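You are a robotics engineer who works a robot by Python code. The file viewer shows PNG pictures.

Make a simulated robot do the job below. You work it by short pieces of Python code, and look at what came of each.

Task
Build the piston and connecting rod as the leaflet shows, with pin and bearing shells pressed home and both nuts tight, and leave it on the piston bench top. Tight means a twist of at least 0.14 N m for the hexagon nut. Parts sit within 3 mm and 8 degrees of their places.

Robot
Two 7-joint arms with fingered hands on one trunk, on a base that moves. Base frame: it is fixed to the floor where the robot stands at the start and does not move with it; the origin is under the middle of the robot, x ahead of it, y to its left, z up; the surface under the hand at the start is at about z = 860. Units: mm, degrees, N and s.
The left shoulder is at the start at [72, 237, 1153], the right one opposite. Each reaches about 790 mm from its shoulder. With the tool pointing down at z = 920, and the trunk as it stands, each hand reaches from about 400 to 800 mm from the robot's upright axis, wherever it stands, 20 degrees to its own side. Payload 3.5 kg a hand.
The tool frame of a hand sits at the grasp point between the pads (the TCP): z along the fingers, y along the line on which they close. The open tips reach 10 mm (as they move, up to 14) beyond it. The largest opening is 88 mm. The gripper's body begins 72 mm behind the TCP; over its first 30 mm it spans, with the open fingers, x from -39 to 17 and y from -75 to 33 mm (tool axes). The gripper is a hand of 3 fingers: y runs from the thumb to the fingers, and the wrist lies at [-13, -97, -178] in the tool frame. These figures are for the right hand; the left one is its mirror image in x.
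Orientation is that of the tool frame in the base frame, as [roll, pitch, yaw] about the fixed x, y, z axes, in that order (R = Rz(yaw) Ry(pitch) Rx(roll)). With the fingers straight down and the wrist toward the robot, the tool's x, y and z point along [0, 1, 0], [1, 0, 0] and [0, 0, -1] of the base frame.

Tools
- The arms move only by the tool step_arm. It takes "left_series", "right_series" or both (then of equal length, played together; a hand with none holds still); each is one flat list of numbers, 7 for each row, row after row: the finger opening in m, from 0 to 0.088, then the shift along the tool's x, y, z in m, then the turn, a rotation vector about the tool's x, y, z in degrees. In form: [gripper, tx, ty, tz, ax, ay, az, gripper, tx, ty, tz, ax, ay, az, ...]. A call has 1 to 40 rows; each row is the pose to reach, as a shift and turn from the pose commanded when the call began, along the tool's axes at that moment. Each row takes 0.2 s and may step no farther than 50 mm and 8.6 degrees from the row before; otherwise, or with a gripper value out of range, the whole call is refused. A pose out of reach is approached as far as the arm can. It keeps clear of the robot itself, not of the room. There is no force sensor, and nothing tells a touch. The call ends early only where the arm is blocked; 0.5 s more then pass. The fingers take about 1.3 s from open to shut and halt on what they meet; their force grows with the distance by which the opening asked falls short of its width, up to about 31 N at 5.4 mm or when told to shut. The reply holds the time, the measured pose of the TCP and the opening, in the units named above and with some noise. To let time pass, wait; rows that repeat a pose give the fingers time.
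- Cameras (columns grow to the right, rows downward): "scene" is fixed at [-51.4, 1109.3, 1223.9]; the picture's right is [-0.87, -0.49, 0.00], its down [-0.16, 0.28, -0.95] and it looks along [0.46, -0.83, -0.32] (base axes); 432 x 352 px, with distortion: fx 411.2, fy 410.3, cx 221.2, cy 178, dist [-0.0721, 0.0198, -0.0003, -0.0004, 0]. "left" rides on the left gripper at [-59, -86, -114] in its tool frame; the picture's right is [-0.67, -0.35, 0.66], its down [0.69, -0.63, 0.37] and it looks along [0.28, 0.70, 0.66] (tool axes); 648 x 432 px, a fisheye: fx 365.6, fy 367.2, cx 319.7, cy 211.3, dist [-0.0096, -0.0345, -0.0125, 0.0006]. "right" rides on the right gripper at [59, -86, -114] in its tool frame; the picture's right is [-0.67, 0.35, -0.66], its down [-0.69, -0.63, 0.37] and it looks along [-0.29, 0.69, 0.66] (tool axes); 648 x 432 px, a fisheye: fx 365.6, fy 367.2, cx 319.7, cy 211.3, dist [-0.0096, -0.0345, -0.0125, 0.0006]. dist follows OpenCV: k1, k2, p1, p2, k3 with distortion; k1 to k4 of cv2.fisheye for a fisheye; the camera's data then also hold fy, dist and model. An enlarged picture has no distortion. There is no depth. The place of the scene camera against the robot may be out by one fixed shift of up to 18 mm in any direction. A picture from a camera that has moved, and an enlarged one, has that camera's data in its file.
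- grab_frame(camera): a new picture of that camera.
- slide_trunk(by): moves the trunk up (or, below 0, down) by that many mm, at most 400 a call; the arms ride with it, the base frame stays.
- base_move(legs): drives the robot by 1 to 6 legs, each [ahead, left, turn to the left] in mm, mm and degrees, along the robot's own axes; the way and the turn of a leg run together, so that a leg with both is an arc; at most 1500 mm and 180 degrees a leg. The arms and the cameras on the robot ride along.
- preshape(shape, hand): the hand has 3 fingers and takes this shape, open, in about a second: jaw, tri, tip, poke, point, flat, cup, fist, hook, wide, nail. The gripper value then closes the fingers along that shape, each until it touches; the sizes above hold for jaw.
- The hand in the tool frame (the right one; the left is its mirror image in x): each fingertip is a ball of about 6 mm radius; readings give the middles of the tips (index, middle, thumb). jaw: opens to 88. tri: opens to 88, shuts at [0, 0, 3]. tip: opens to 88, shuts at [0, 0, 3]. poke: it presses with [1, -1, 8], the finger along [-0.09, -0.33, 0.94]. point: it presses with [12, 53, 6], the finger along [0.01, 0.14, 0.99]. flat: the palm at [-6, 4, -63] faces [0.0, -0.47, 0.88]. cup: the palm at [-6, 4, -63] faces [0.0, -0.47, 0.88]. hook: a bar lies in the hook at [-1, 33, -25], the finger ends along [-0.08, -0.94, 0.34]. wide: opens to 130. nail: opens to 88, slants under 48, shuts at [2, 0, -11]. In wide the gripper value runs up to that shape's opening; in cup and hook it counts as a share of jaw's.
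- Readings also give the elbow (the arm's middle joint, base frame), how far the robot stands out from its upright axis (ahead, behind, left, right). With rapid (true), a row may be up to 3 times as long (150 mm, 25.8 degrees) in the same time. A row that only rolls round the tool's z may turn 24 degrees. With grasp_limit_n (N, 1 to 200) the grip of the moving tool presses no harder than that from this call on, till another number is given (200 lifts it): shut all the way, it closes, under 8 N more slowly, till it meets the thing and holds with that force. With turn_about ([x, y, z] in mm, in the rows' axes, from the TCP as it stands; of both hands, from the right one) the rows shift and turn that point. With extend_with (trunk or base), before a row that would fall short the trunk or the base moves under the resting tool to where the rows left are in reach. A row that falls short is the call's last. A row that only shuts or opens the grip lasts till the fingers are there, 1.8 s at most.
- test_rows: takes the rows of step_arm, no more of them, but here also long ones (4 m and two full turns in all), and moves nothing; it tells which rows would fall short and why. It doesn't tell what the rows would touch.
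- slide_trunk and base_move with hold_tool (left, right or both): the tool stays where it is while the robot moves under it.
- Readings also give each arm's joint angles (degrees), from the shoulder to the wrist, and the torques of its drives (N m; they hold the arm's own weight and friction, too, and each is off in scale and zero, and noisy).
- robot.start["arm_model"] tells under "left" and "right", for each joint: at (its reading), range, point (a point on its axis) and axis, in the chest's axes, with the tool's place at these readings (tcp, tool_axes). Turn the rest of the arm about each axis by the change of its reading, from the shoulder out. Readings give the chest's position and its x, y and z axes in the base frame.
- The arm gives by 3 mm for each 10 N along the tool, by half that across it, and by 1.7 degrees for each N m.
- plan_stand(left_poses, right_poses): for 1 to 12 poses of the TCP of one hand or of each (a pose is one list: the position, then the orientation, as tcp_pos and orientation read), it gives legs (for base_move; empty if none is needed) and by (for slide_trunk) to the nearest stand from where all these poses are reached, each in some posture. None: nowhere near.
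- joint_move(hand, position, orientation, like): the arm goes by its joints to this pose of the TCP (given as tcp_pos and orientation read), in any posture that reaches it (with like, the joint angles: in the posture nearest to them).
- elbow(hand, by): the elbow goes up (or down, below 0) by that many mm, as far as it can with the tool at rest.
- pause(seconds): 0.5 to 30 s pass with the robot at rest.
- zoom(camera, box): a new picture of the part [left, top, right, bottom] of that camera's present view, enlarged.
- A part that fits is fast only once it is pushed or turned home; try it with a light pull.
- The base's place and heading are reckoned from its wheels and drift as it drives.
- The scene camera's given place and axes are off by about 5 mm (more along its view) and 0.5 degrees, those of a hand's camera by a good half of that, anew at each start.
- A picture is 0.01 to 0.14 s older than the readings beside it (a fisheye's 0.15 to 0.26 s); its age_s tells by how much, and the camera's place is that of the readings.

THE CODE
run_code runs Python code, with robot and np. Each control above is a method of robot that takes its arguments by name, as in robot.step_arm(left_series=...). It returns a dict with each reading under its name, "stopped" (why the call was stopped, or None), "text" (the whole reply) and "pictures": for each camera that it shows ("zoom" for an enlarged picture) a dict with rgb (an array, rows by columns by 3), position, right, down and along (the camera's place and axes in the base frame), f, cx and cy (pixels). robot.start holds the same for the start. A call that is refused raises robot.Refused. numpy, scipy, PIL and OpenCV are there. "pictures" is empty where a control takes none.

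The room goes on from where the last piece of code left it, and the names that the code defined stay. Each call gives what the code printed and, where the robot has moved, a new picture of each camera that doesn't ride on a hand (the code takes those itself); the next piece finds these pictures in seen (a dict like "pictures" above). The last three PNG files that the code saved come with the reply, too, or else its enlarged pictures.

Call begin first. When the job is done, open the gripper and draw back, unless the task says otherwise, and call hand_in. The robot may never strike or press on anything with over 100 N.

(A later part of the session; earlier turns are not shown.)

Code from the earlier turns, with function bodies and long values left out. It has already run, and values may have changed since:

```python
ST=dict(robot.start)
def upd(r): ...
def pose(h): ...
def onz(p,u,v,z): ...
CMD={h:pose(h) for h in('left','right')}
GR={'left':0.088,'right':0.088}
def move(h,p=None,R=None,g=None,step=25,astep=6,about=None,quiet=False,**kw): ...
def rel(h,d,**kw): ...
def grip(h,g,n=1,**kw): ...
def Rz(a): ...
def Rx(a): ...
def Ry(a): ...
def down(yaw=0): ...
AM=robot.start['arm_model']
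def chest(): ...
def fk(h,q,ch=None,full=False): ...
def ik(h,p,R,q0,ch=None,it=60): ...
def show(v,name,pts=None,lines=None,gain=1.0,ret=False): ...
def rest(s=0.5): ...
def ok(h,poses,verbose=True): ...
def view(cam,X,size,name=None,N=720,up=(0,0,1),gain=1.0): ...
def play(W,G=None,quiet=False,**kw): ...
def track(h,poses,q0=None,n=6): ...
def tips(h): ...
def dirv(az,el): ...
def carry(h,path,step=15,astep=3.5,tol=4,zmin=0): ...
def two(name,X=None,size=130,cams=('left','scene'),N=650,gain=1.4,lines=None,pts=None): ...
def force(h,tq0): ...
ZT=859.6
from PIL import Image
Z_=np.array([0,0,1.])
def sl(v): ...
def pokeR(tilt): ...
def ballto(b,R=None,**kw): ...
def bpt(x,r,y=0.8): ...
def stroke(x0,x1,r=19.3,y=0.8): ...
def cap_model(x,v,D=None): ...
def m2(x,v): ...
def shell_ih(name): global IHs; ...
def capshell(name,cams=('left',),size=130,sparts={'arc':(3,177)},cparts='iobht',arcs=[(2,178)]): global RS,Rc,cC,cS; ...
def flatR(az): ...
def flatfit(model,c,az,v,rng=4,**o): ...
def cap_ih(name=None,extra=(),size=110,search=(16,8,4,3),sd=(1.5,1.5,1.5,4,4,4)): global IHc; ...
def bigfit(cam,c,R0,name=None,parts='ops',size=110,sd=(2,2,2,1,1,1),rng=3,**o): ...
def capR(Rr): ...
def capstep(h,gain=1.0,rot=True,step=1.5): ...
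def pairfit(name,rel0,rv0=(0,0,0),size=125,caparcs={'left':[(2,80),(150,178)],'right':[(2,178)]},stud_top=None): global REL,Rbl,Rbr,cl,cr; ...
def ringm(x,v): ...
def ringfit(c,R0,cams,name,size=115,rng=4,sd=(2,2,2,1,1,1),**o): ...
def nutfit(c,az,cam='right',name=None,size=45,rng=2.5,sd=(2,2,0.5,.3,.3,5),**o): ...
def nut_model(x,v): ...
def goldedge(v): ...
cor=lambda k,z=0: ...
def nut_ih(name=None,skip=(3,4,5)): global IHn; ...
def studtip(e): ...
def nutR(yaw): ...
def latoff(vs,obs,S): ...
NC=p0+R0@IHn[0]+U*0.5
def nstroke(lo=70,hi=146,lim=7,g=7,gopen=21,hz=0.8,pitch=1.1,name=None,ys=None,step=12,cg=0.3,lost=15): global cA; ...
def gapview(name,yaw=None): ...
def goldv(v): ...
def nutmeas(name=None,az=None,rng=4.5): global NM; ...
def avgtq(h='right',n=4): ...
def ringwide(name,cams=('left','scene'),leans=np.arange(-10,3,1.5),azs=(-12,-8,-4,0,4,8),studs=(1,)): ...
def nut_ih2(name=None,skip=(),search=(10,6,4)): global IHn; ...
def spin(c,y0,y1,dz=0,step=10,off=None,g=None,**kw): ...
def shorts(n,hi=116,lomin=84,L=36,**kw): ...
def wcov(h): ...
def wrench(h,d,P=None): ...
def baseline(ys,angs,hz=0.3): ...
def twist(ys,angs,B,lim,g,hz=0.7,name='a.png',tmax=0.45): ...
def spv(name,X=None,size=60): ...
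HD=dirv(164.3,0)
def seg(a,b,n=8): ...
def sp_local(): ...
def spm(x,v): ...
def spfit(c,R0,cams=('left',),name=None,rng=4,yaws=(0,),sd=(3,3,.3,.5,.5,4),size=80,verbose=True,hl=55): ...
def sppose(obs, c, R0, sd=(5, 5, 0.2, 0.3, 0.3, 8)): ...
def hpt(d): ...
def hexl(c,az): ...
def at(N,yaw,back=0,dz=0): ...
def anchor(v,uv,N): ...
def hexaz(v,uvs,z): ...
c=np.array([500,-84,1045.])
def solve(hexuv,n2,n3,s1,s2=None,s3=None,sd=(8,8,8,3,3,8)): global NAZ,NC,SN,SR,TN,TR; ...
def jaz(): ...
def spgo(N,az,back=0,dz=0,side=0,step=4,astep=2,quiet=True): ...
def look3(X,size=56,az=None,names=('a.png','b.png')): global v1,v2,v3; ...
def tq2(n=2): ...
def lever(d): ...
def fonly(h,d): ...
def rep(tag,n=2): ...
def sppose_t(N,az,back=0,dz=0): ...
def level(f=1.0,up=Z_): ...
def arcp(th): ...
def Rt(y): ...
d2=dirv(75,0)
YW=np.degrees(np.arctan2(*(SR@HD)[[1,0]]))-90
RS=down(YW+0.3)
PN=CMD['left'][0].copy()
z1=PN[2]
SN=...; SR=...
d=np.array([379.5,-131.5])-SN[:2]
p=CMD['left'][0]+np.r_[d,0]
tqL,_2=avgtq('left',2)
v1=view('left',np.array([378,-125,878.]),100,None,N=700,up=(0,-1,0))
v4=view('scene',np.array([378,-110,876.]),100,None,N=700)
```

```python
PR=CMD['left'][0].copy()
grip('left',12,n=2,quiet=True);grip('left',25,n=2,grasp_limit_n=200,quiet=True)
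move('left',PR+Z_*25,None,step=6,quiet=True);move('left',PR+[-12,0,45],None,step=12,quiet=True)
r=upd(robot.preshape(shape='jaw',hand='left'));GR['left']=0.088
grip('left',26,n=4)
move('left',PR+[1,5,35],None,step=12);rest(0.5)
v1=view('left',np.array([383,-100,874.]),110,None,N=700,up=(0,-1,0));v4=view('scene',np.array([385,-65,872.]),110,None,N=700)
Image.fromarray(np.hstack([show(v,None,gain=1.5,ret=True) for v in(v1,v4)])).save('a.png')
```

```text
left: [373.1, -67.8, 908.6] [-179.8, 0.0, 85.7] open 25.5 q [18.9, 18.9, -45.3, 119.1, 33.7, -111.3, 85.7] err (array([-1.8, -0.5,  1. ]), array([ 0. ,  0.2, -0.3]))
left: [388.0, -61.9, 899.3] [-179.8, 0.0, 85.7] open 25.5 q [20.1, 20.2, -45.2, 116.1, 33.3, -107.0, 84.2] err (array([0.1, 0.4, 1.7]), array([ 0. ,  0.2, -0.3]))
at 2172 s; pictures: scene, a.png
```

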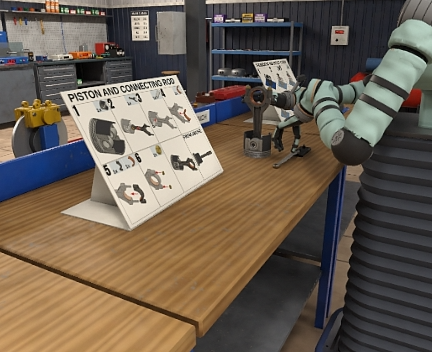

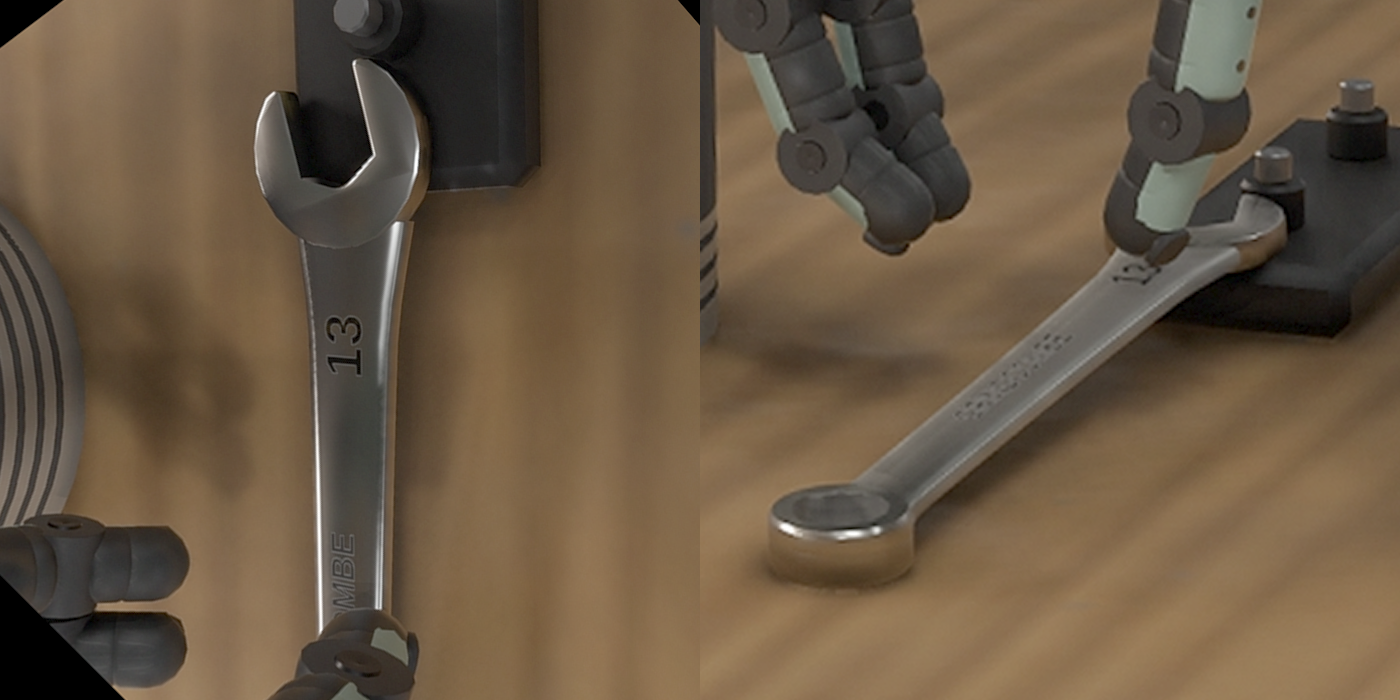

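```python
print(np.array(AM['left']['range']).T)
c0,C0=chest();NNp=np.array([463,-84,1080.])
def scan(sh,dyaw=0):
    ch=(Rz(dyaw)@(c0-np.array([-1,-127.5,0]))+np.array([-1,-127.5,0])+np.array(sh,float),Rz(dyaw)@C0)
    print('shift',sh,dyaw);q=np.array([40,35,-20,105,80,-100,50.])
    for y in (-30,-15,0,15,25,35,50):
        p,R=at(NNp,y,10);q,e=ik('left',p,R,q,ch,it=40)
        if y in(-30,0,35,50): print('  yaw',y,np.round(q),round(e,3),'elbow',np.round(fk('left',q,ch,True)[2][3]))
    q,e=ik('right',*CMD['right'],ST['right_joint angles'],ch);print('  right',np.round(q),round(e,3))
for sh,dy in(((0,0,0),0),((-60,-110,0),0),((-80,-180,0),0),((-40,-160,0),20),((0,0,80),0),((-50,-130,60),0)): scan(sh,dy)
```

```text
[[ -66.  -23. -147.    2. -164. -164. -172.]
 [ 170.  147.  147.  144.  164.  164.  172.]]
shift (0, 0, 0) 0
  yaw -30 [ 54.  45. -39. 107.  81. -93.  57.] 0.0 elbow [ 266.  270. 1168.]
  yaw 0 [  73.   56.  -67.  121.   80. -100.  112.] 0.0 elbow [ 281.  285. 1261.]
  yaw 35 [ 115.   43. -110.  122.  102.  -95.  167.] 0.001 elbow [ 303.  171. 1421.]
  yaw 50 [ 135.   25. -129.  116.  116.  -72.  170.] 0.006 elbow [ 266.   58. 1489.]
  right [ 39.  31. -55.  89.  52.   5.  84.] 0.0
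shift (-60, -110, 0) 0
  yaw -30 [ 49.  47. -26.  91.  87. -90.  31.] 0.0 elbow [ 188.  178. 1160.]
  yaw 0 [ 56.  62. -47. 109.  78. -91.  82.] 0.0 elbow [ 172.  221. 1222.]
  yaw 35 [  88.   64.  -87.  117.   91. -106.  145.] 0.0 elbow [ 208.  187. 1329.]
  yaw 50 [ 106.   56. -108.  115.  103. -101.  164.] 0.0 elbow [ 227.  133. 1392.]
  right [ 57.  12. -65.  58.  52.  15.  87.] 0.0
shift (-80, -180, 0) 0
  yaw -30 [ 48.  48. -18.  81.  91. -91.  18.] 0.0 elbow [ 162.  116. 1161.]
  yaw 0 [ 48.  64. -36. 101.  80. -86.  66.] 0.0 elbow [ 128.  166. 1207.]
  yaw 35 [  72.   71.  -71.  113.   86. -104.  129.] 0.0 elbow [ 151.  159. 1292.]
  yaw 50 [  91.   67.  -93.  113.   96. -107.  152.] 0.0 elbow [ 175.  127. 1345.]
  right [ 70.  -8. -78.  21.  42.  29. 106.] 0.0
shift (-40, -160, 0) 20
  yaw -30 [ 64.  26. -31.  68.  87. -89.  12.] 0.0 elbow [ 153.   98. 1174.]
  yaw 0 [ 65.  40. -49.  91.  77. -87.  62.] 0.0 elbow [ 121.  151. 1199.]
  yaw 35 [  84.   45.  -77.  103.   85. -102.  125.] 0.0 elbow [ 139.  150. 1288.]
  yaw 50 [  99.   41.  -94.  102.   96. -102.  148.] 0.0 elbow [ 159.  114. 1350.]
  right [ 28.  11. -27.  82.  35. -10.  82.] 0.0
shift (0, 0, 80) 0
  yaw -30 [ 42.  37. -36. 104.  68. -89.  48.] 0.0 elbow [ 236.  250. 1180.]
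  yaw 0 [  49.   44.  -53.  117.   64. -106.  103.] 0.0 elbow [ 250.  270. 1218.]
  yaw 35 [  93.   40. -102.  118.   91. -108.  170.] 0.054 elbow [ 328.  188. 1395.]
  yaw 50 [ 130.   11. -138.  112.  108.  -59.  170.] 0.117 elbow [ 282.    2. 1522.]
  right [ 41.  27. -67.  73.  41.  23.  87.] 0.0
shift (-50, -130, 60) 0
  yaw -30 [ 40.  44. -21.  91.  81. -86.  24.] 0.0 elbow [ 171.  158. 1179.]
  yaw 0 [ 41.  57. -37. 108.  68. -89.  75.] 0.0 elbow [ 153.  200. 1218.]
  yaw 35 [  63.   61.  -68.  118.   80. -114.  142.] 0.0 elbow [ 198.  189. 1295.]
  yaw 50 [  88.   58.  -97.  117.   93. -109.  168.] 0.001 elbow [ 237.  145. 1376.]
  right [ 57.   2. -73.  39.  42.  28.  92.] 0.0
at 2172 s; pictures: none, as the robot has not moved
```

```python
AXp=np.array([499,-85,1040.])
def rotR(a): p,R=CMD['right'];return (AXp+Rz(a)@(p-AXp),Rz(a)@R)
print(ok('right',[rotR(-20),rotR(-40)]));track('right',[rotR(-20),rotR(-40)])
SN,SR=sppose([(v1,[(301,179),(278,92),(374,156),(355,60),(341,188)])],np.array([382,-131,876.9]),Rz(282)@Ry(-4.2),sd=(8,8,.3,1,1,8))
print('handle',onz(v1,318,600,869.9),onz(v1,391,590,869.9),hpt(70))
hd=np.array([*(SR@HD)[:2],0]);hd/=np.linalg.norm(hd);hd=hd*np.cos(np.radians(3.7))-Z_*np.sin(np.radians(3.7))
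yy=np.cross(-Z_,hd);yy/=np.linalg.norm(yy);RG=np.stack([hd,yy,np.cross(hd,yy)],1)@Rx(-3)
HC=hpt(69.5);HC[2]=ZT+10.2;HC[0]-=0.7
PG=HC-RG@np.array([1.0,-0.5,2.5]);PG[2]=872.4
move('left',PG+Z_*12,RG,step=6,astep=3,quiet=True);move('left',PG,RG,step=3);tqL,_2=avgtq('left',2)
for dz in (-2,-3,-4,-5,-6):
    move('left',PG+Z_*dz,RG,step=2,quiet=True);tq,_2=avgtq('left',2);ST['left_joint torques']=tq;F=force('left',tqL);print(dz,round(PG[2]+dz,1),F,ST['left_tcp_pos'])
    if abs(F[2])>2.5: break
spv('a.png',HC,55);
```

```text
True
   right [ 500.  -82. 1039.] [ 14.   2. -26.  97.  22. -18.  85.] 0.0 elbow [ 108. -365.  978.] wrist [ 351. -219. 1027.]
   right [ 501.  -82. 1039.] [  2. -20. -20.  96. -31. -16. 109.] 0.0 elbow [  46. -257.  988.] wrist [ 314. -161. 1027.]
N [ 384.63 -132.12  876.93] jaw az 283.1 normal [-0.01  0.07  1.  ] rms 0.21
handle [391.58 -57.06 869.9 ] [377.66 -61.03 869.9 ] [387.63 -61.2  871.93]
left: [387.1, -63.3, 875.2] [177.1, 3.8, 87.0] open 25.9 q [17.7, 22.9, -48.0, 114.1, 25.1, -94.9, 85.4] err (array([-0.1, -0.7,  2.8]), array([-0.1,  0.1, -0.3]))
-2 870.4 [-0.53 -0.06  0.13] [385.9, -63.4, 872.5]
-3 869.4 [-0.2   0.14 -0.7 ] [385.9, -62.6, 871.5]
-4 868.4 [ 0.3   0.26 -0.98] [385.9, -62.6, 871.5]
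-5 867.4 [ 0.63  0.06 -3.22] [386.5, -62.9, 871.6]
at 2181 s; pictures: scene, a.png
```

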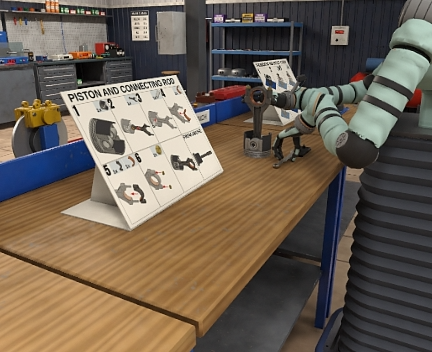

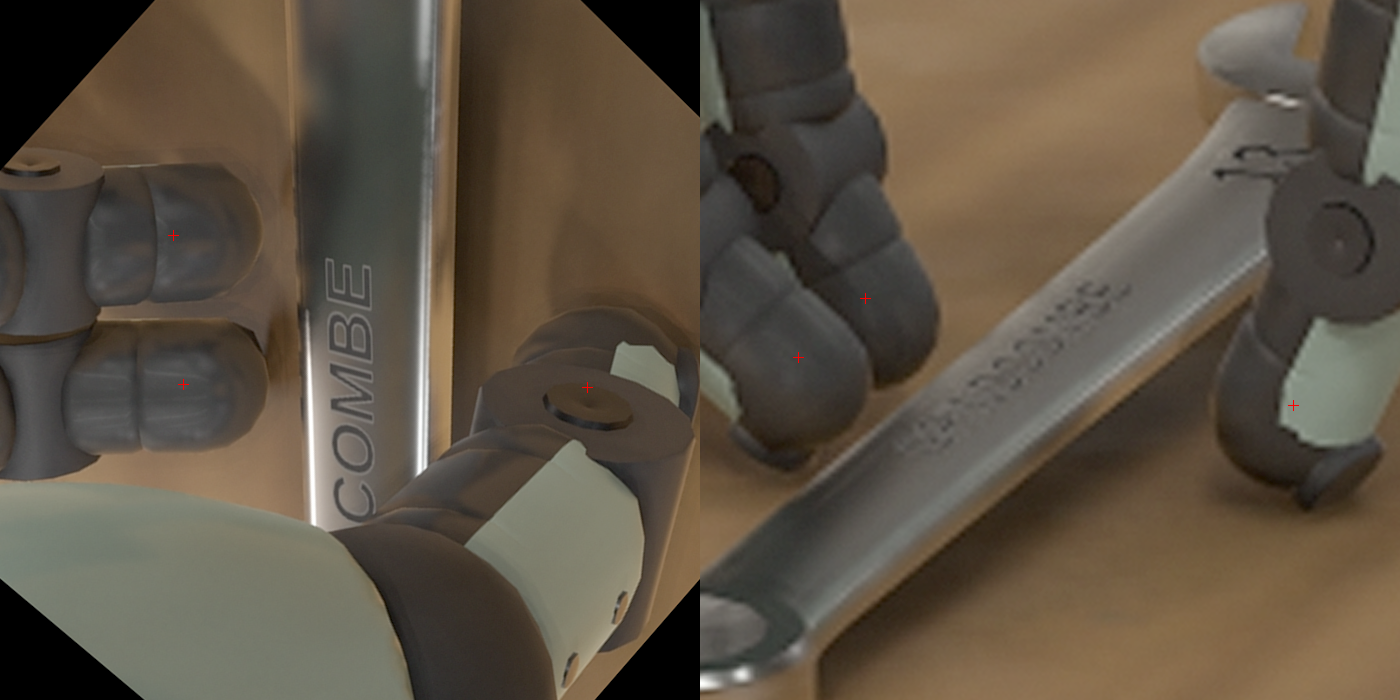

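```python
PG[2]=870.7;PG[0]+=0.3;move('left',PG,RG,step=2,quiet=True)
grip('right',70,n=1,grasp_limit_n=15,quiet=True)
grip('left',15,n=2,quiet=True)
grip('left',0,n=2,grasp_limit_n=5,quiet=True);print(ST['left_fingertips'],ST['left_opening'])
grip('left',0,n=1,grasp_limit_n=9,quiet=True);print(ST['left_fingertips'],ST['left_opening'])
move('left',PG+Z_*12,RG,step=3);rest(0.5);print(force('left',tqL),ST['left_fingertips'],ST['left_opening'])
spv('b.png',HC+Z_*12,55)
v1=view('left',np.array([385,-115,888.]),80,None,N=700,up=(0,-1,0));v4=view('scene',np.array([388,-60,882.]),130,None,N=700)
Image.fromarray(np.hstack([show(v,None,gain=1.5,ret=True) for v in(v1,v4)])).save('c.png')
```

```text
[[-5.6, 10.8, 2.6], [8.8, 10.7, 3.9], [-0.5, -10.8, 3.3]] 7.6
[[-4.6, 4.9, 1.1], [8.7, 7.4, 2.0], [-0.4, -1.3, -0.2]] 7.7
left: [387.2, -62.6, 884.4] [177.1, 3.8, 87.1] open 4.4 q [18.3, 23.1, -47.3, 115.8, 27.1, -97.4, 86.0] err (array([-0.3, -0. ,  1.7]), array([-0.1,  0.1, -0.2]))
[-0.04 -0.33  0.74] [[-4.9, 3.9, 2.6], [9.1, 5.3, 1.5], [0.3, -0.4, 0.4]] 4.4
at 2187 s; pictures: scene, b.png, c.png
```

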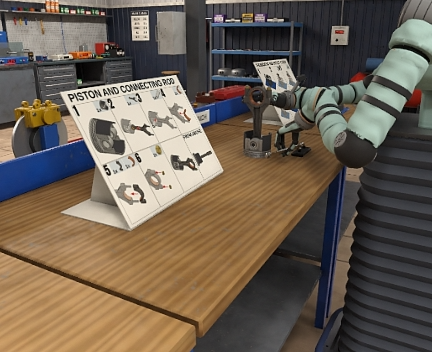

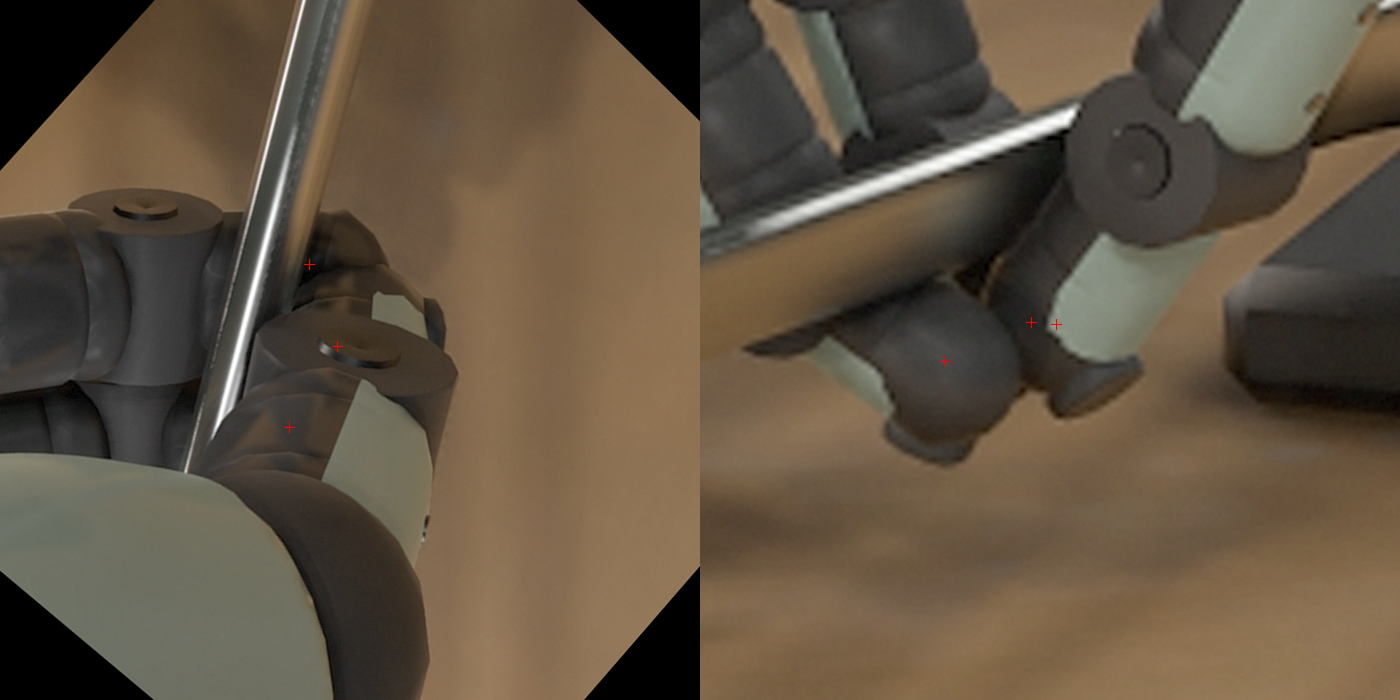

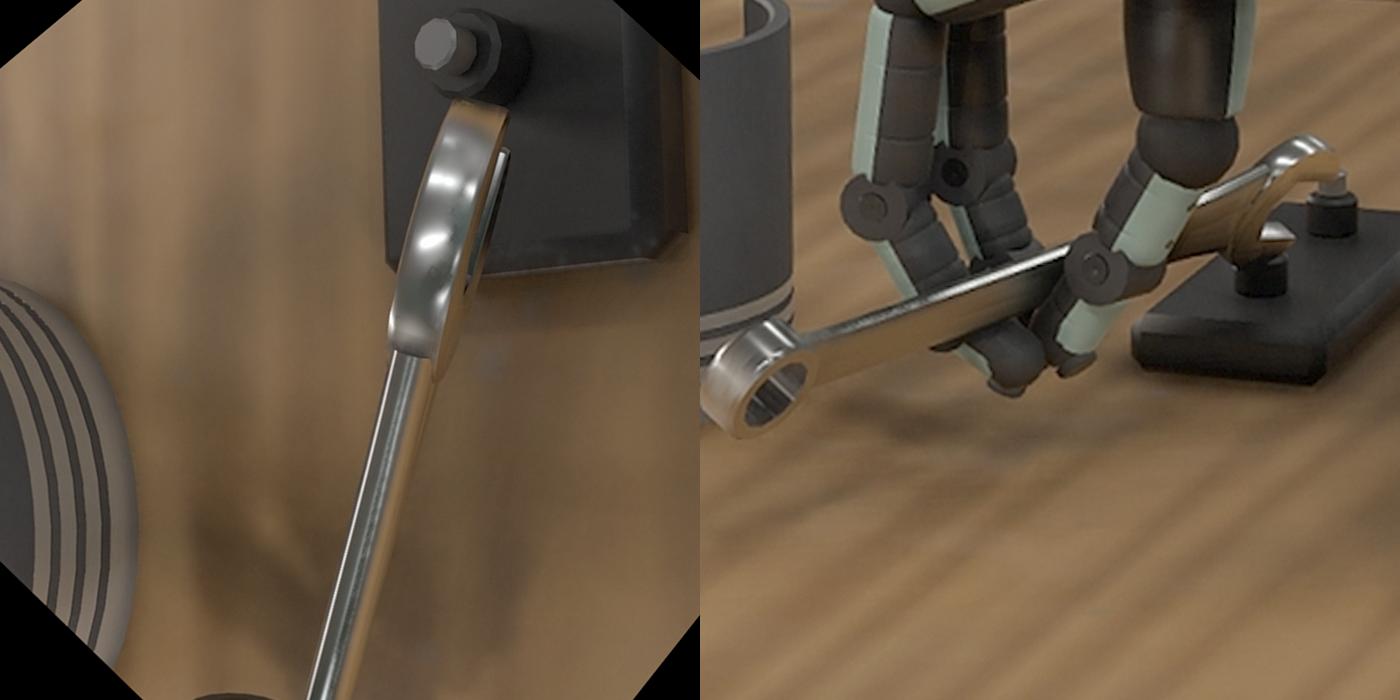

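```python
grip('right',93,n=1,quiet=True)
move('left',PG+np.array([2,0,-1.0]),RG,step=3,quiet=True)
for g in (4,8,12):
    grip('left',g,n=3,quiet=True)
v1=view('left',np.array([383,-105,876.]),110,None,N=700,up=(0,-1,0));v4=view('scene',np.array([385,-65,872.]),130,None,N=700)
Image.fromarray(np.hstack([show(v,None,gain=1.5,ret=True) for v in(v1,v4)])).save('b.png')
for g in (16,20,26):
    grip('left',g,n=2,quiet=True)
rest(0.5)
v1=view('left',np.array([383,-100,874.]),110,None,N=700,up=(0,-1,0));v4=view('scene',np.array([385,-65,872.]),130,None,N=700)
Image.fromarray(np.hstack([show(v,None,gain=1.5,ret=True) for v in(v1,v4)])).save('c.png')
```

```text
at 2197 s; pictures: scene, b.png, c.png
```

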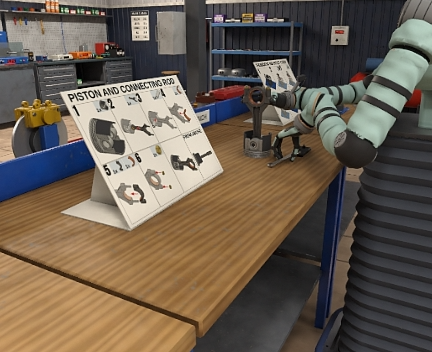

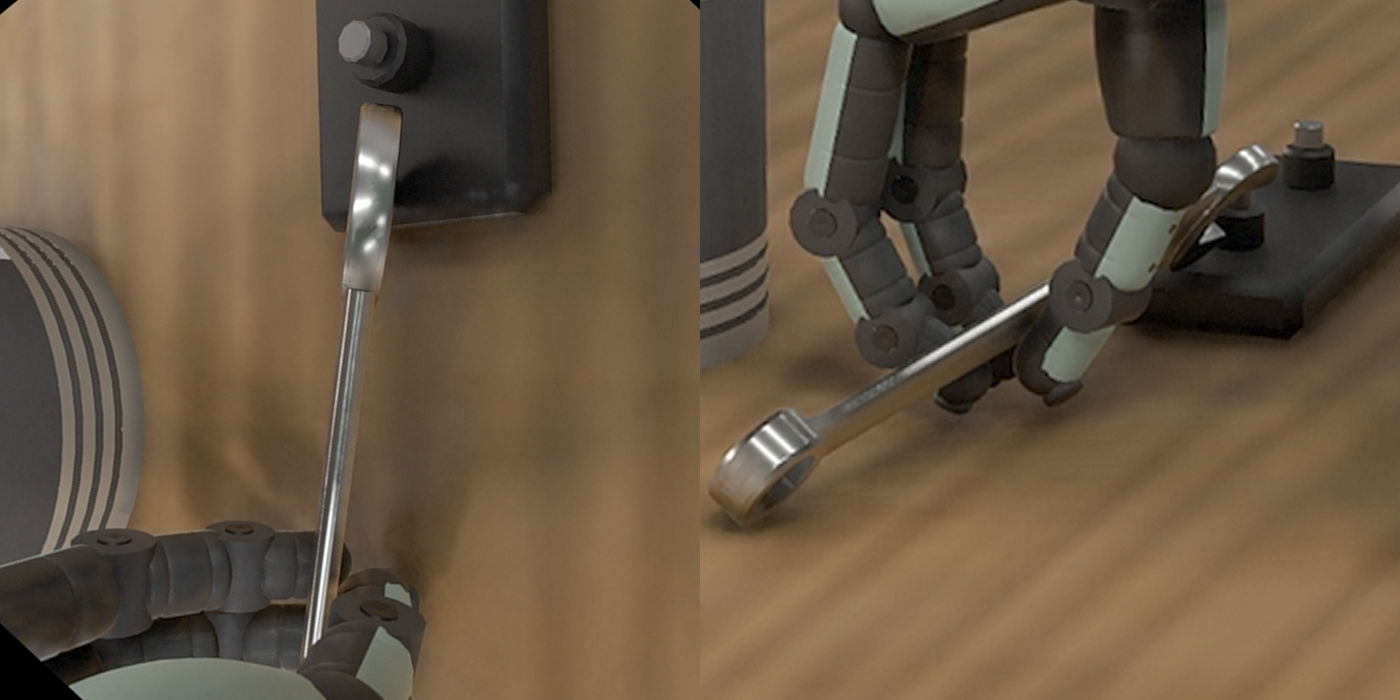

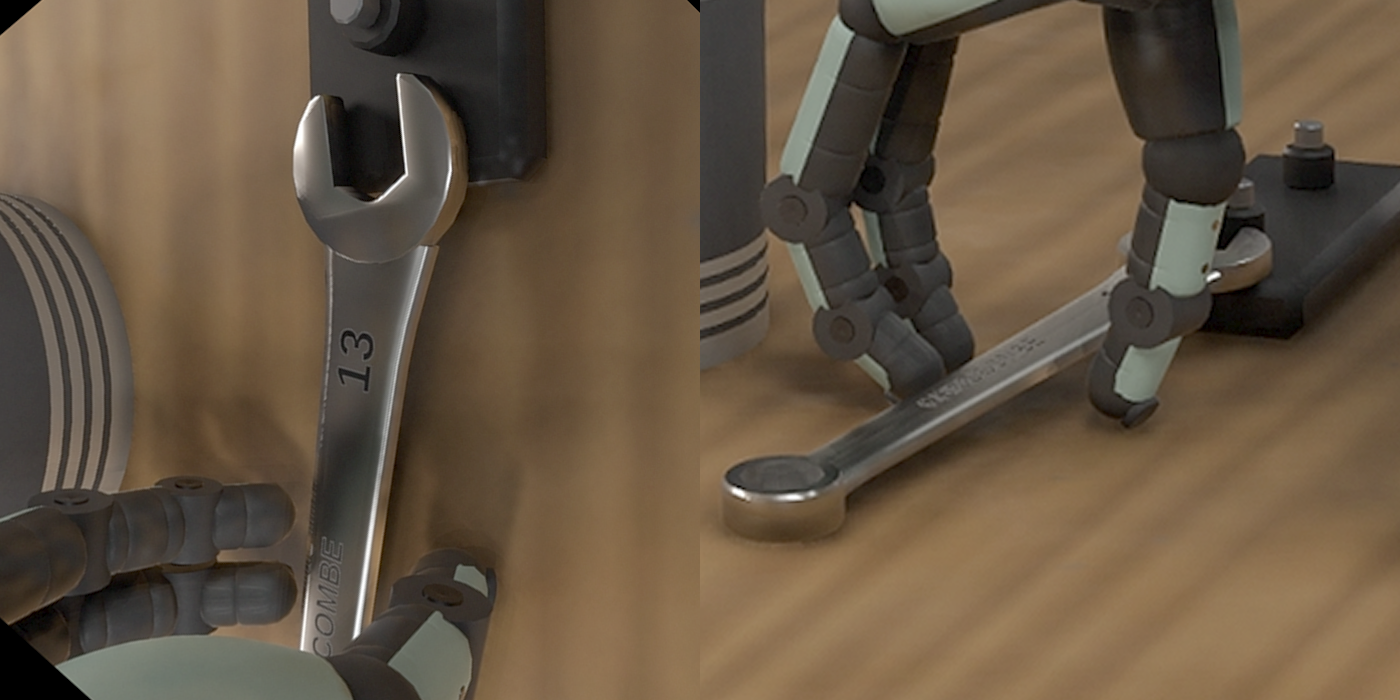

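```python
SN,SR=sppose([(v1,[(334,187),(326,96),(407,175),(398,75),(371,203)])],np.array([379,-130,876.9]),Rz(276)@Ry(-4.2),sd=(8,8,.3,1,1,8))
e1,e2=onz(v1,307,575,869.9),onz(v1,381,565,869.9);print('handle',e1,e2,hpt(70))
hd=np.array([*(SR@HD)[:2],0]);hd/=np.linalg.norm(hd);hd=hd*np.cos(np.radians(3.7))-Z_*np.sin(np.radians(3.7))
yy=np.cross(-Z_,hd);yy/=np.linalg.norm(yy);RG=np.stack([hd,yy,np.cross(hd,yy)],1)
HC=hpt(69.5);HC[2]=ZT+10.2;HC[0]-=0.7
PG=HC-RG@np.array([1.0,-0.5,2.5]);PG[2]=872.4
move('left',PG+Z_*1,RG,step=2,astep=2);tqL,_2=avgtq('left',2)
for dz in (-2,-3,-4,-5,-6):
    move('left',PG+Z_*dz,RG,step=2,quiet=True);tq,_2=avgtq('left',2);ST['left_joint torques']=tq;F=force('left',tqL);print(dz,round(PG[2]+dz,1),F,ST['left_tcp_pos'])
    if abs(F[2])>2.5: break
spv('a.png',HC,55);
```

```text
N [ 377.52 -129.6   876.85] jaw az 274.1 normal [0.01 0.07 1.  ] rms 0.18
handle [395.42 -60.41 869.9 ] [379.76 -65.09 869.9 ] [391.53 -60.01 871.97]
left: [391.1, -62.1, 874.8] [-180.0, 3.6, 78.0] open 24.6 q [21.7, 27.2, -48.2, 113.5, 34.4, -90.3, 76.9] err (array([ 0.1, -0.7,  1.4]), array([ 0.1, -0. , -0.4]))
-2 870.4 [-0.26 -0.02 -0.09] [390.3, -61.4, 871.8]
-3 869.4 [-0.59 -0.01  0.6 ] [391.7, -62.4, 870.2]
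-4 868.4 [ 0.06  0.08 -0.47] [391.3, -62.1, 869.8]
-5 867.4 [-2.06 -0.54 -2.27] [390.1, -60.6, 870.9]
-6 866.4 [-0.66 -0.59 -4.58] [389.5, -61.9, 869.6]
at 2207 s; pictures: scene, a.png
```

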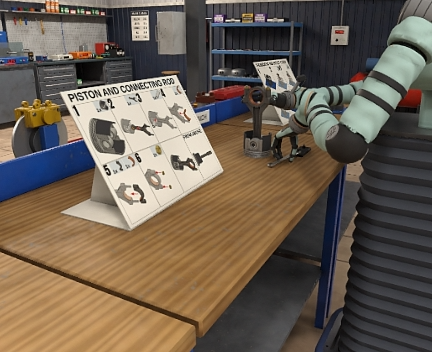

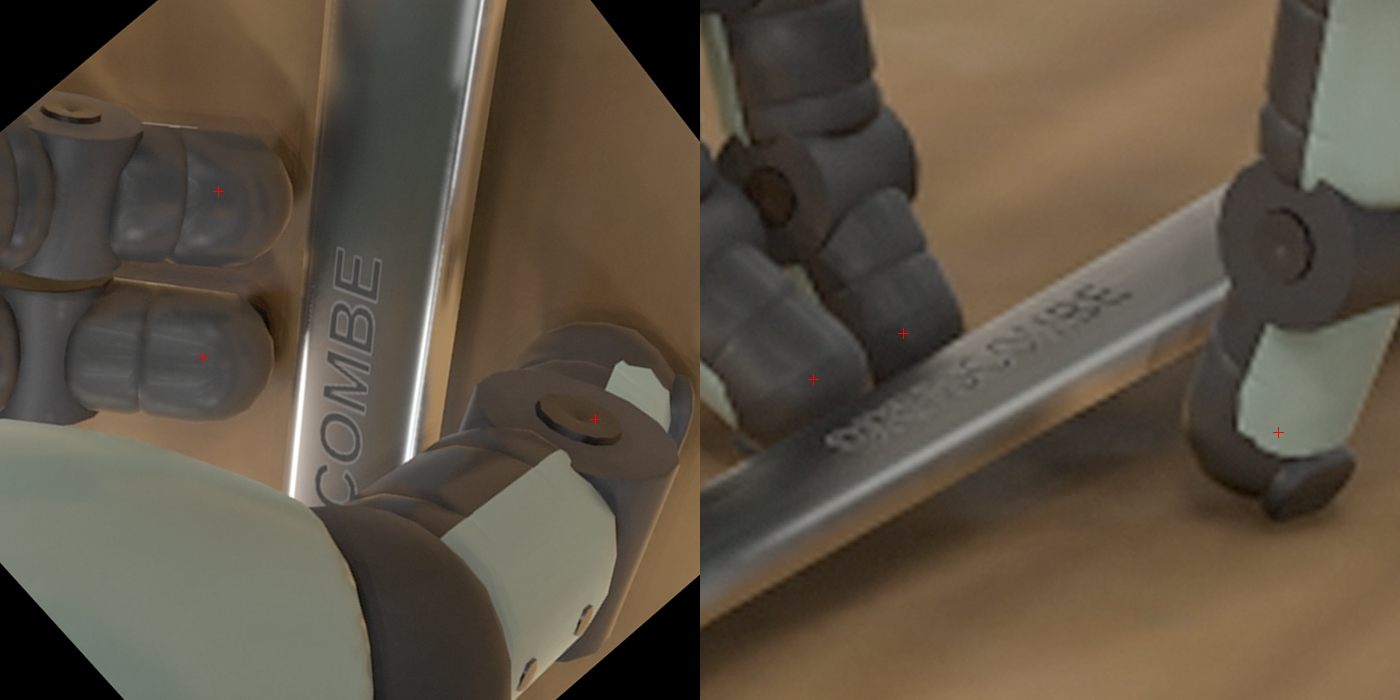

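```python
PG[2]=871.0;move('left',PG+Z_*2,RG,step=2,quiet=True);move('left',PG,RG,step=2,quiet=True)
grip('left',15,n=2,quiet=True)
grip('left',0,n=2,grasp_limit_n=5,quiet=True);rest(0.5);print(ST['left_fingertips'],ST['left_opening'])
if ST['left_opening']>9.5:
    grip('left',0,n=1,grasp_limit_n=8,quiet=True);print(ST['left_fingertips'],ST['left_opening'])
    move('left',PG+Z_*8,RG,step=3)
def spchk(name):
    global v1,v4
    v1=view('left',np.array([381,-113,884.]),80,None,N=700,up=(0,-1,0));v4=view('scene',np.array([388,-60,878.]),130,None,N=700)
    Image.fromarray(np.hstack([show(v,None,gain=1.5,ret=True) for v in(v1,v4)])).save(name);print(ST['left_fingertips'],ST['left_opening'])
rest(0.5);spchk('a.png');rest(12);spchk('b.png')
```

```text
[[-5.4, 12.1, 2.9], [9.7, 12.3, 3.0], [-0.1, -11.3, 2.2]] 13.9
[[-4.4, 10.7, 3.2], [9.9, 11.5, 3.7], [-0.1, -11.3, 2.2]] 12.5
left: [389.7, -61.4, 882.1] [180.0, 3.7, 78.1] open 12.5 q [22.2, 27.5, -48.3, 114.3, 35.2, -91.4, 77.8] err (array([-1.3,  0. ,  3.1]), array([-0. , -0. , -0.3]))
[[-4.4, 10.7, 3.2], [10.1, 11.3, 1.5], [-0.1, -11.3, 2.2]] 12.5
[[-4.4, 10.7, 3.2], [8.8, 10.6, 3.0], [-0.7, -10.7, 1.8]] 10.0
at 2225 s; pictures: scene, a.png, b.png
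```

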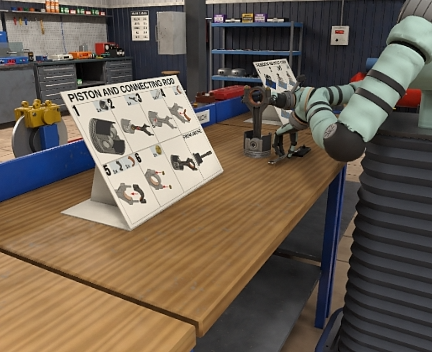

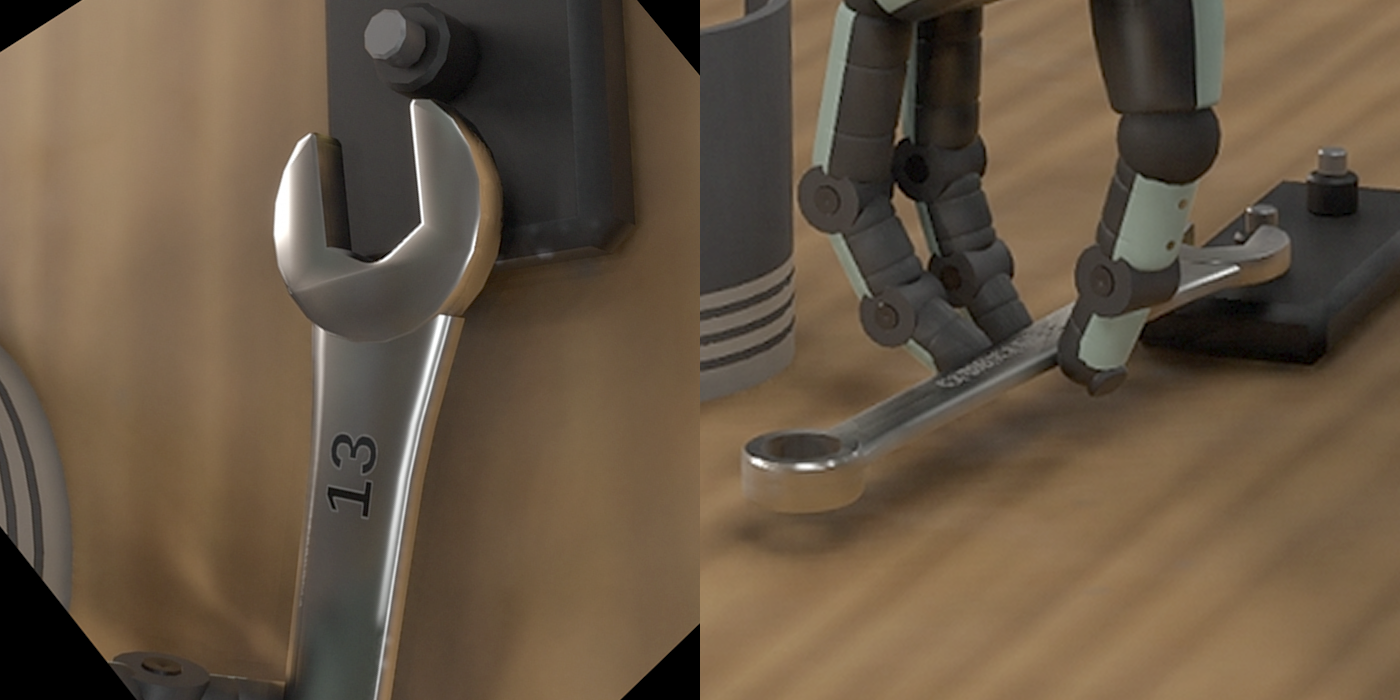

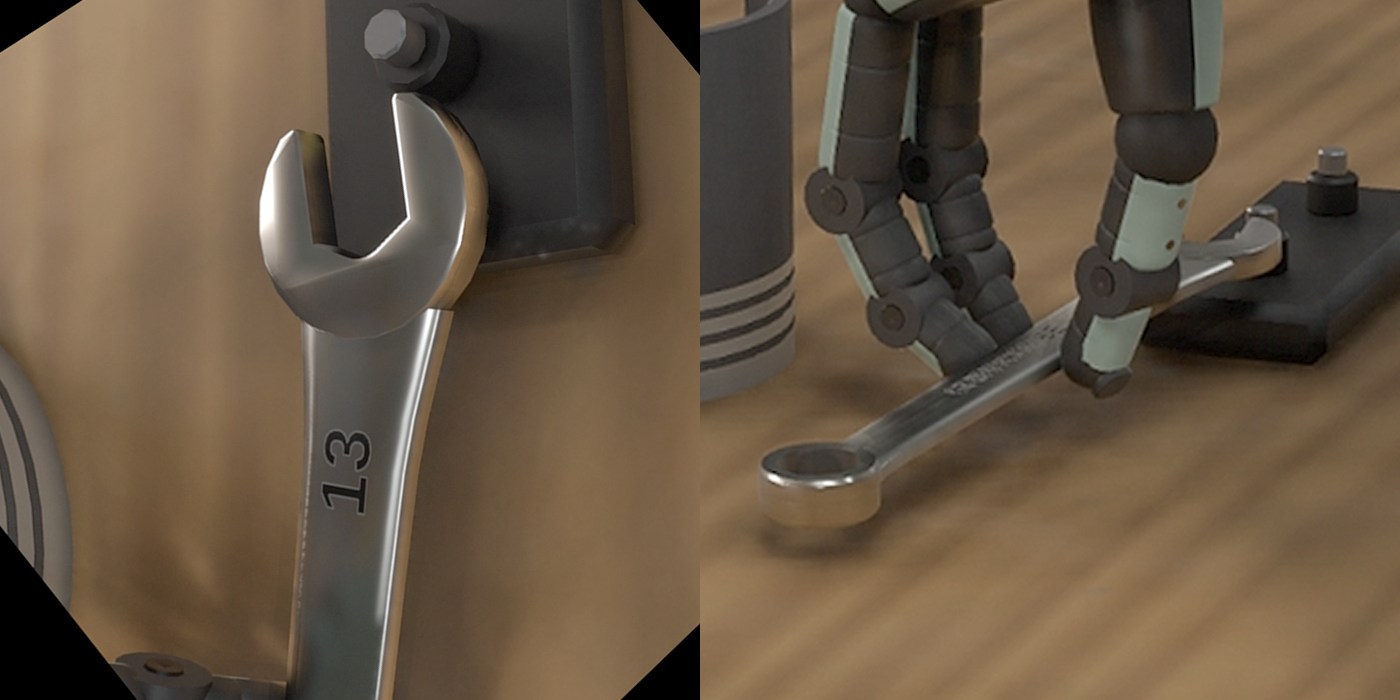

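```python
grip('left',0,n=1,grasp_limit_n=9,quiet=True)
PL3=[(CMD['left'][0]+[0,10,15],RG),([395,20,915],down(-12)),([435,45,1010],down(-12)),([465,60,1088],down(-8))]
if ok('left',PL3) and ok('right',[rotR(-19),rotR(-38)]):
    good=carry('left',PL3,step=18,astep=3.5,tol=3.5)
    if good:
        grip('right',70,n=1,grasp_limit_n=15,quiet=True)
        PRr=[rotR(-13),rotR(-26),rotR(-38)];print(carry('right',PRr,step=12,astep=4,tol=6));rest(0.5)
        NN=np.array([499,-83,1079.5])+dirv(183-38,0)*36
        t,R=pose('left');X=(t+R@np.array([-70,3,2.])+NN)/2
        TN=np.array([-69.5,3.5,2.4]);TR=down(0).T@Rz(286)
        look3(X,size=100)
        vs=two('c.png',np.array([499,-83,1045.]),150,cams=('left','scene'),N=700,gain=1.5,pts=tips('right'))
```

```text
left: [390.3, -51.3, 895.5] [180.0, 3.7, 78.1] open 11.4 q [22.0, 29.1, -46.2, 117.3, 38.3, -93.9, 77.7] (array([-0.7,  0.1,  1.5]), array([-0. , -0. , -0.3])) [149.6, 230.7, 1016.3]
left: [395.9, 20.1, 915.7] [-179.8, -0.1, 77.4] open 12.2 q [20.0, 39.7, -40.1, 123.0, 45.1, -93.4, 73.0] (array([0.9, 0.1, 0.7]), array([ 0.1,  0.2, -0.6])) [136.6, 281.0, 1044.2]
left: [435.0, 45.5, 1012.5] [-179.8, 0.0, 77.4] open 12.6 q [31.7, 45.4, -31.4, 124.9, 67.2, -105.1, 76.4] (array([0. , 0.5, 2.5]), array([ 0. ,  0.2, -0.6])) [187.1, 298.0, 1094.7]
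left: [463.1, 58.5, 1089.3] [-179.8, 0.0, 81.7] open 12.6 q [43.8, 49.4, -28.3, 121.9, 82.5, -114.6, 85.0] (array([-1.9, -1.5,  1.3]), array([ 0. ,  0.2, -0.3])) [227.1, 305.6, 1146.8]
right: [498.4, -82.1, 1038.0] [179.7, -89.7, 79.0] open 86.6 q [21.0, 14.4, -34.0, 95.8, 26.3, -14.1, 93.5] (array([-1.1, -0.4, -1.3]), array([-0.3,  0.1,  0.4])) [148.3, -417.7, 996.3]
right: [501.7, -81.9, 1040.2] [162.8, -89.9, 83.0] open 86.6 q [10.2, -3.2, -24.4, 98.6, 8.1, -19.5, 92.3] (array([ 1.4, -0. ,  0.9]), array([-0.1,  0. ,  0.5])) [88.8, -335.1, 973.4]
right: [501.9, -83.6, 1040.1] [-37.2, -89.7, -89.4] open 86.6 q [11.6, -1.3, -33.8, 98.5, -42.5, -31.4, 149.8] (array([ 1. , -1.4,  0.8]), array([0.3, 0. , 0.1])) [94.2, -340.5, 975.2]
True
at 2239 s; pictures: scene, a.png, b.png, c.png
```

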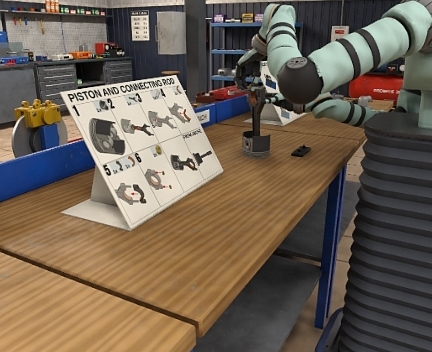

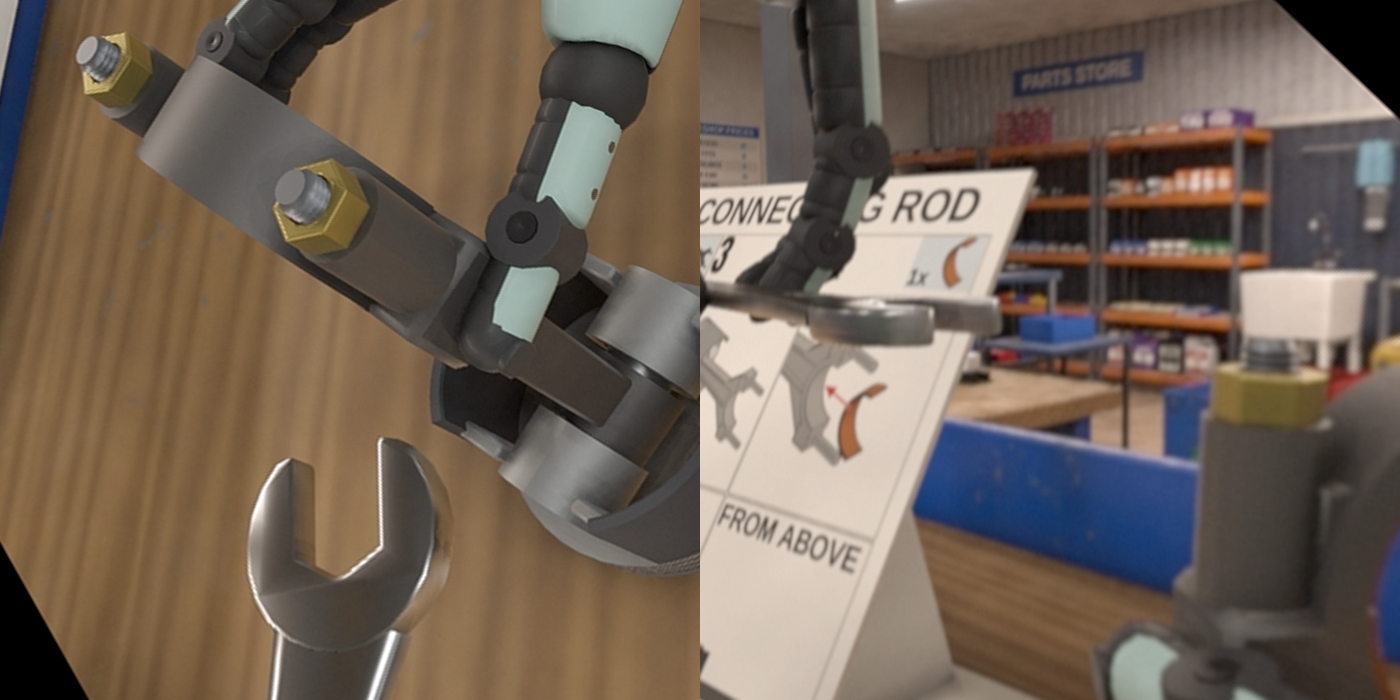

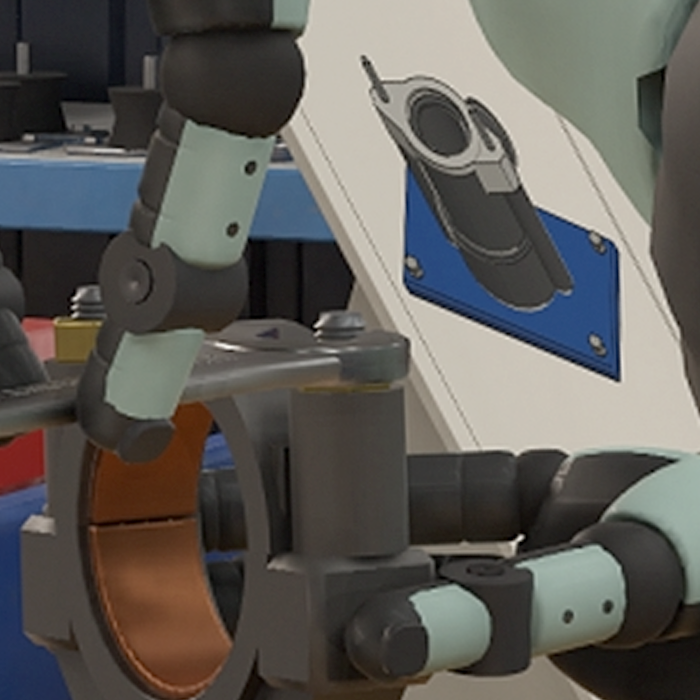

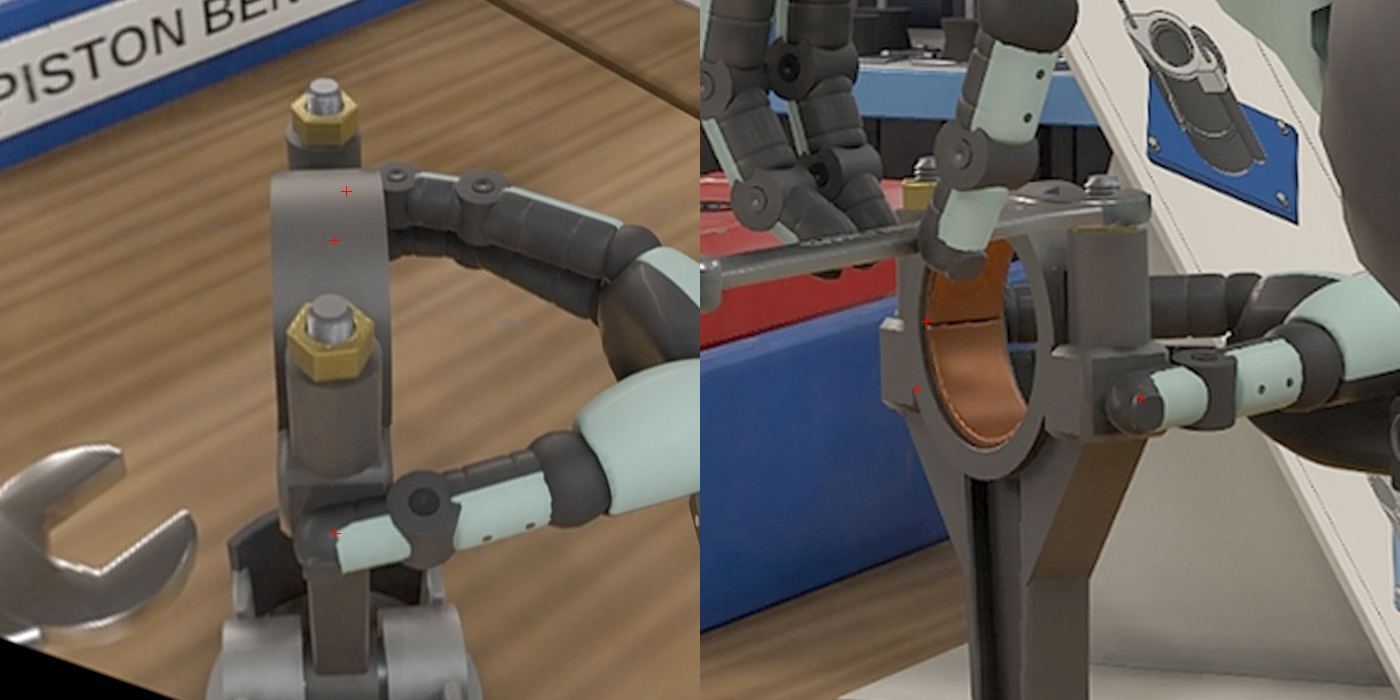

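```python
solve([(283,178),(312,166),(334,193),(327,226),(295,243),(275,213)],(570,369),None,[(294,560),(291,459),(380,544),(380,439),(339,579)],[None,(296,299),None,(231,309),None],None,sd=(6,6,6,4,4,6))
print(TN,TR[:,2],jaz())
T=sppose_t(NC,296,22,1)
if ok('left',[T,sppose_t(NC,300,0,1),sppose_t(NC,260,0,1),sppose_t(NC,220,0,1)]):
    carry('left',[T],step=8,astep=3,tol=3.5);rest(0.5)
    look3(NC-dirv(jaz(),0)*11-Z_*2,size=60)
```

```text
N [ 459.6   -10.74 1088.37] jaw az 278.8 normal [-0.03  0.03  1.  ] rms 0.22
nut [ 478.42  -62.77 1081.17] [0.6 0.6] az 16.1 nut in spanner frame [54.3  10.67 -7.21]
[-70.8    4.49  -0.37] [ 0.02 -0.03 -1.  ] 278.77440563998465
left: [453.1, 25.7, 1083.0] [180.0, 0.0, 98.8] open 10.4 q [51.8, 45.0, -40.3, 123.3, 86.0, -133.1, 120.4] (array([ 0.1, -0.5,  1.2]), array([ 0. , -0. , -0.4])) [261.9, 274.2, 1156.6]
at 2242 s; pictures: scene, a.png, b.png
```

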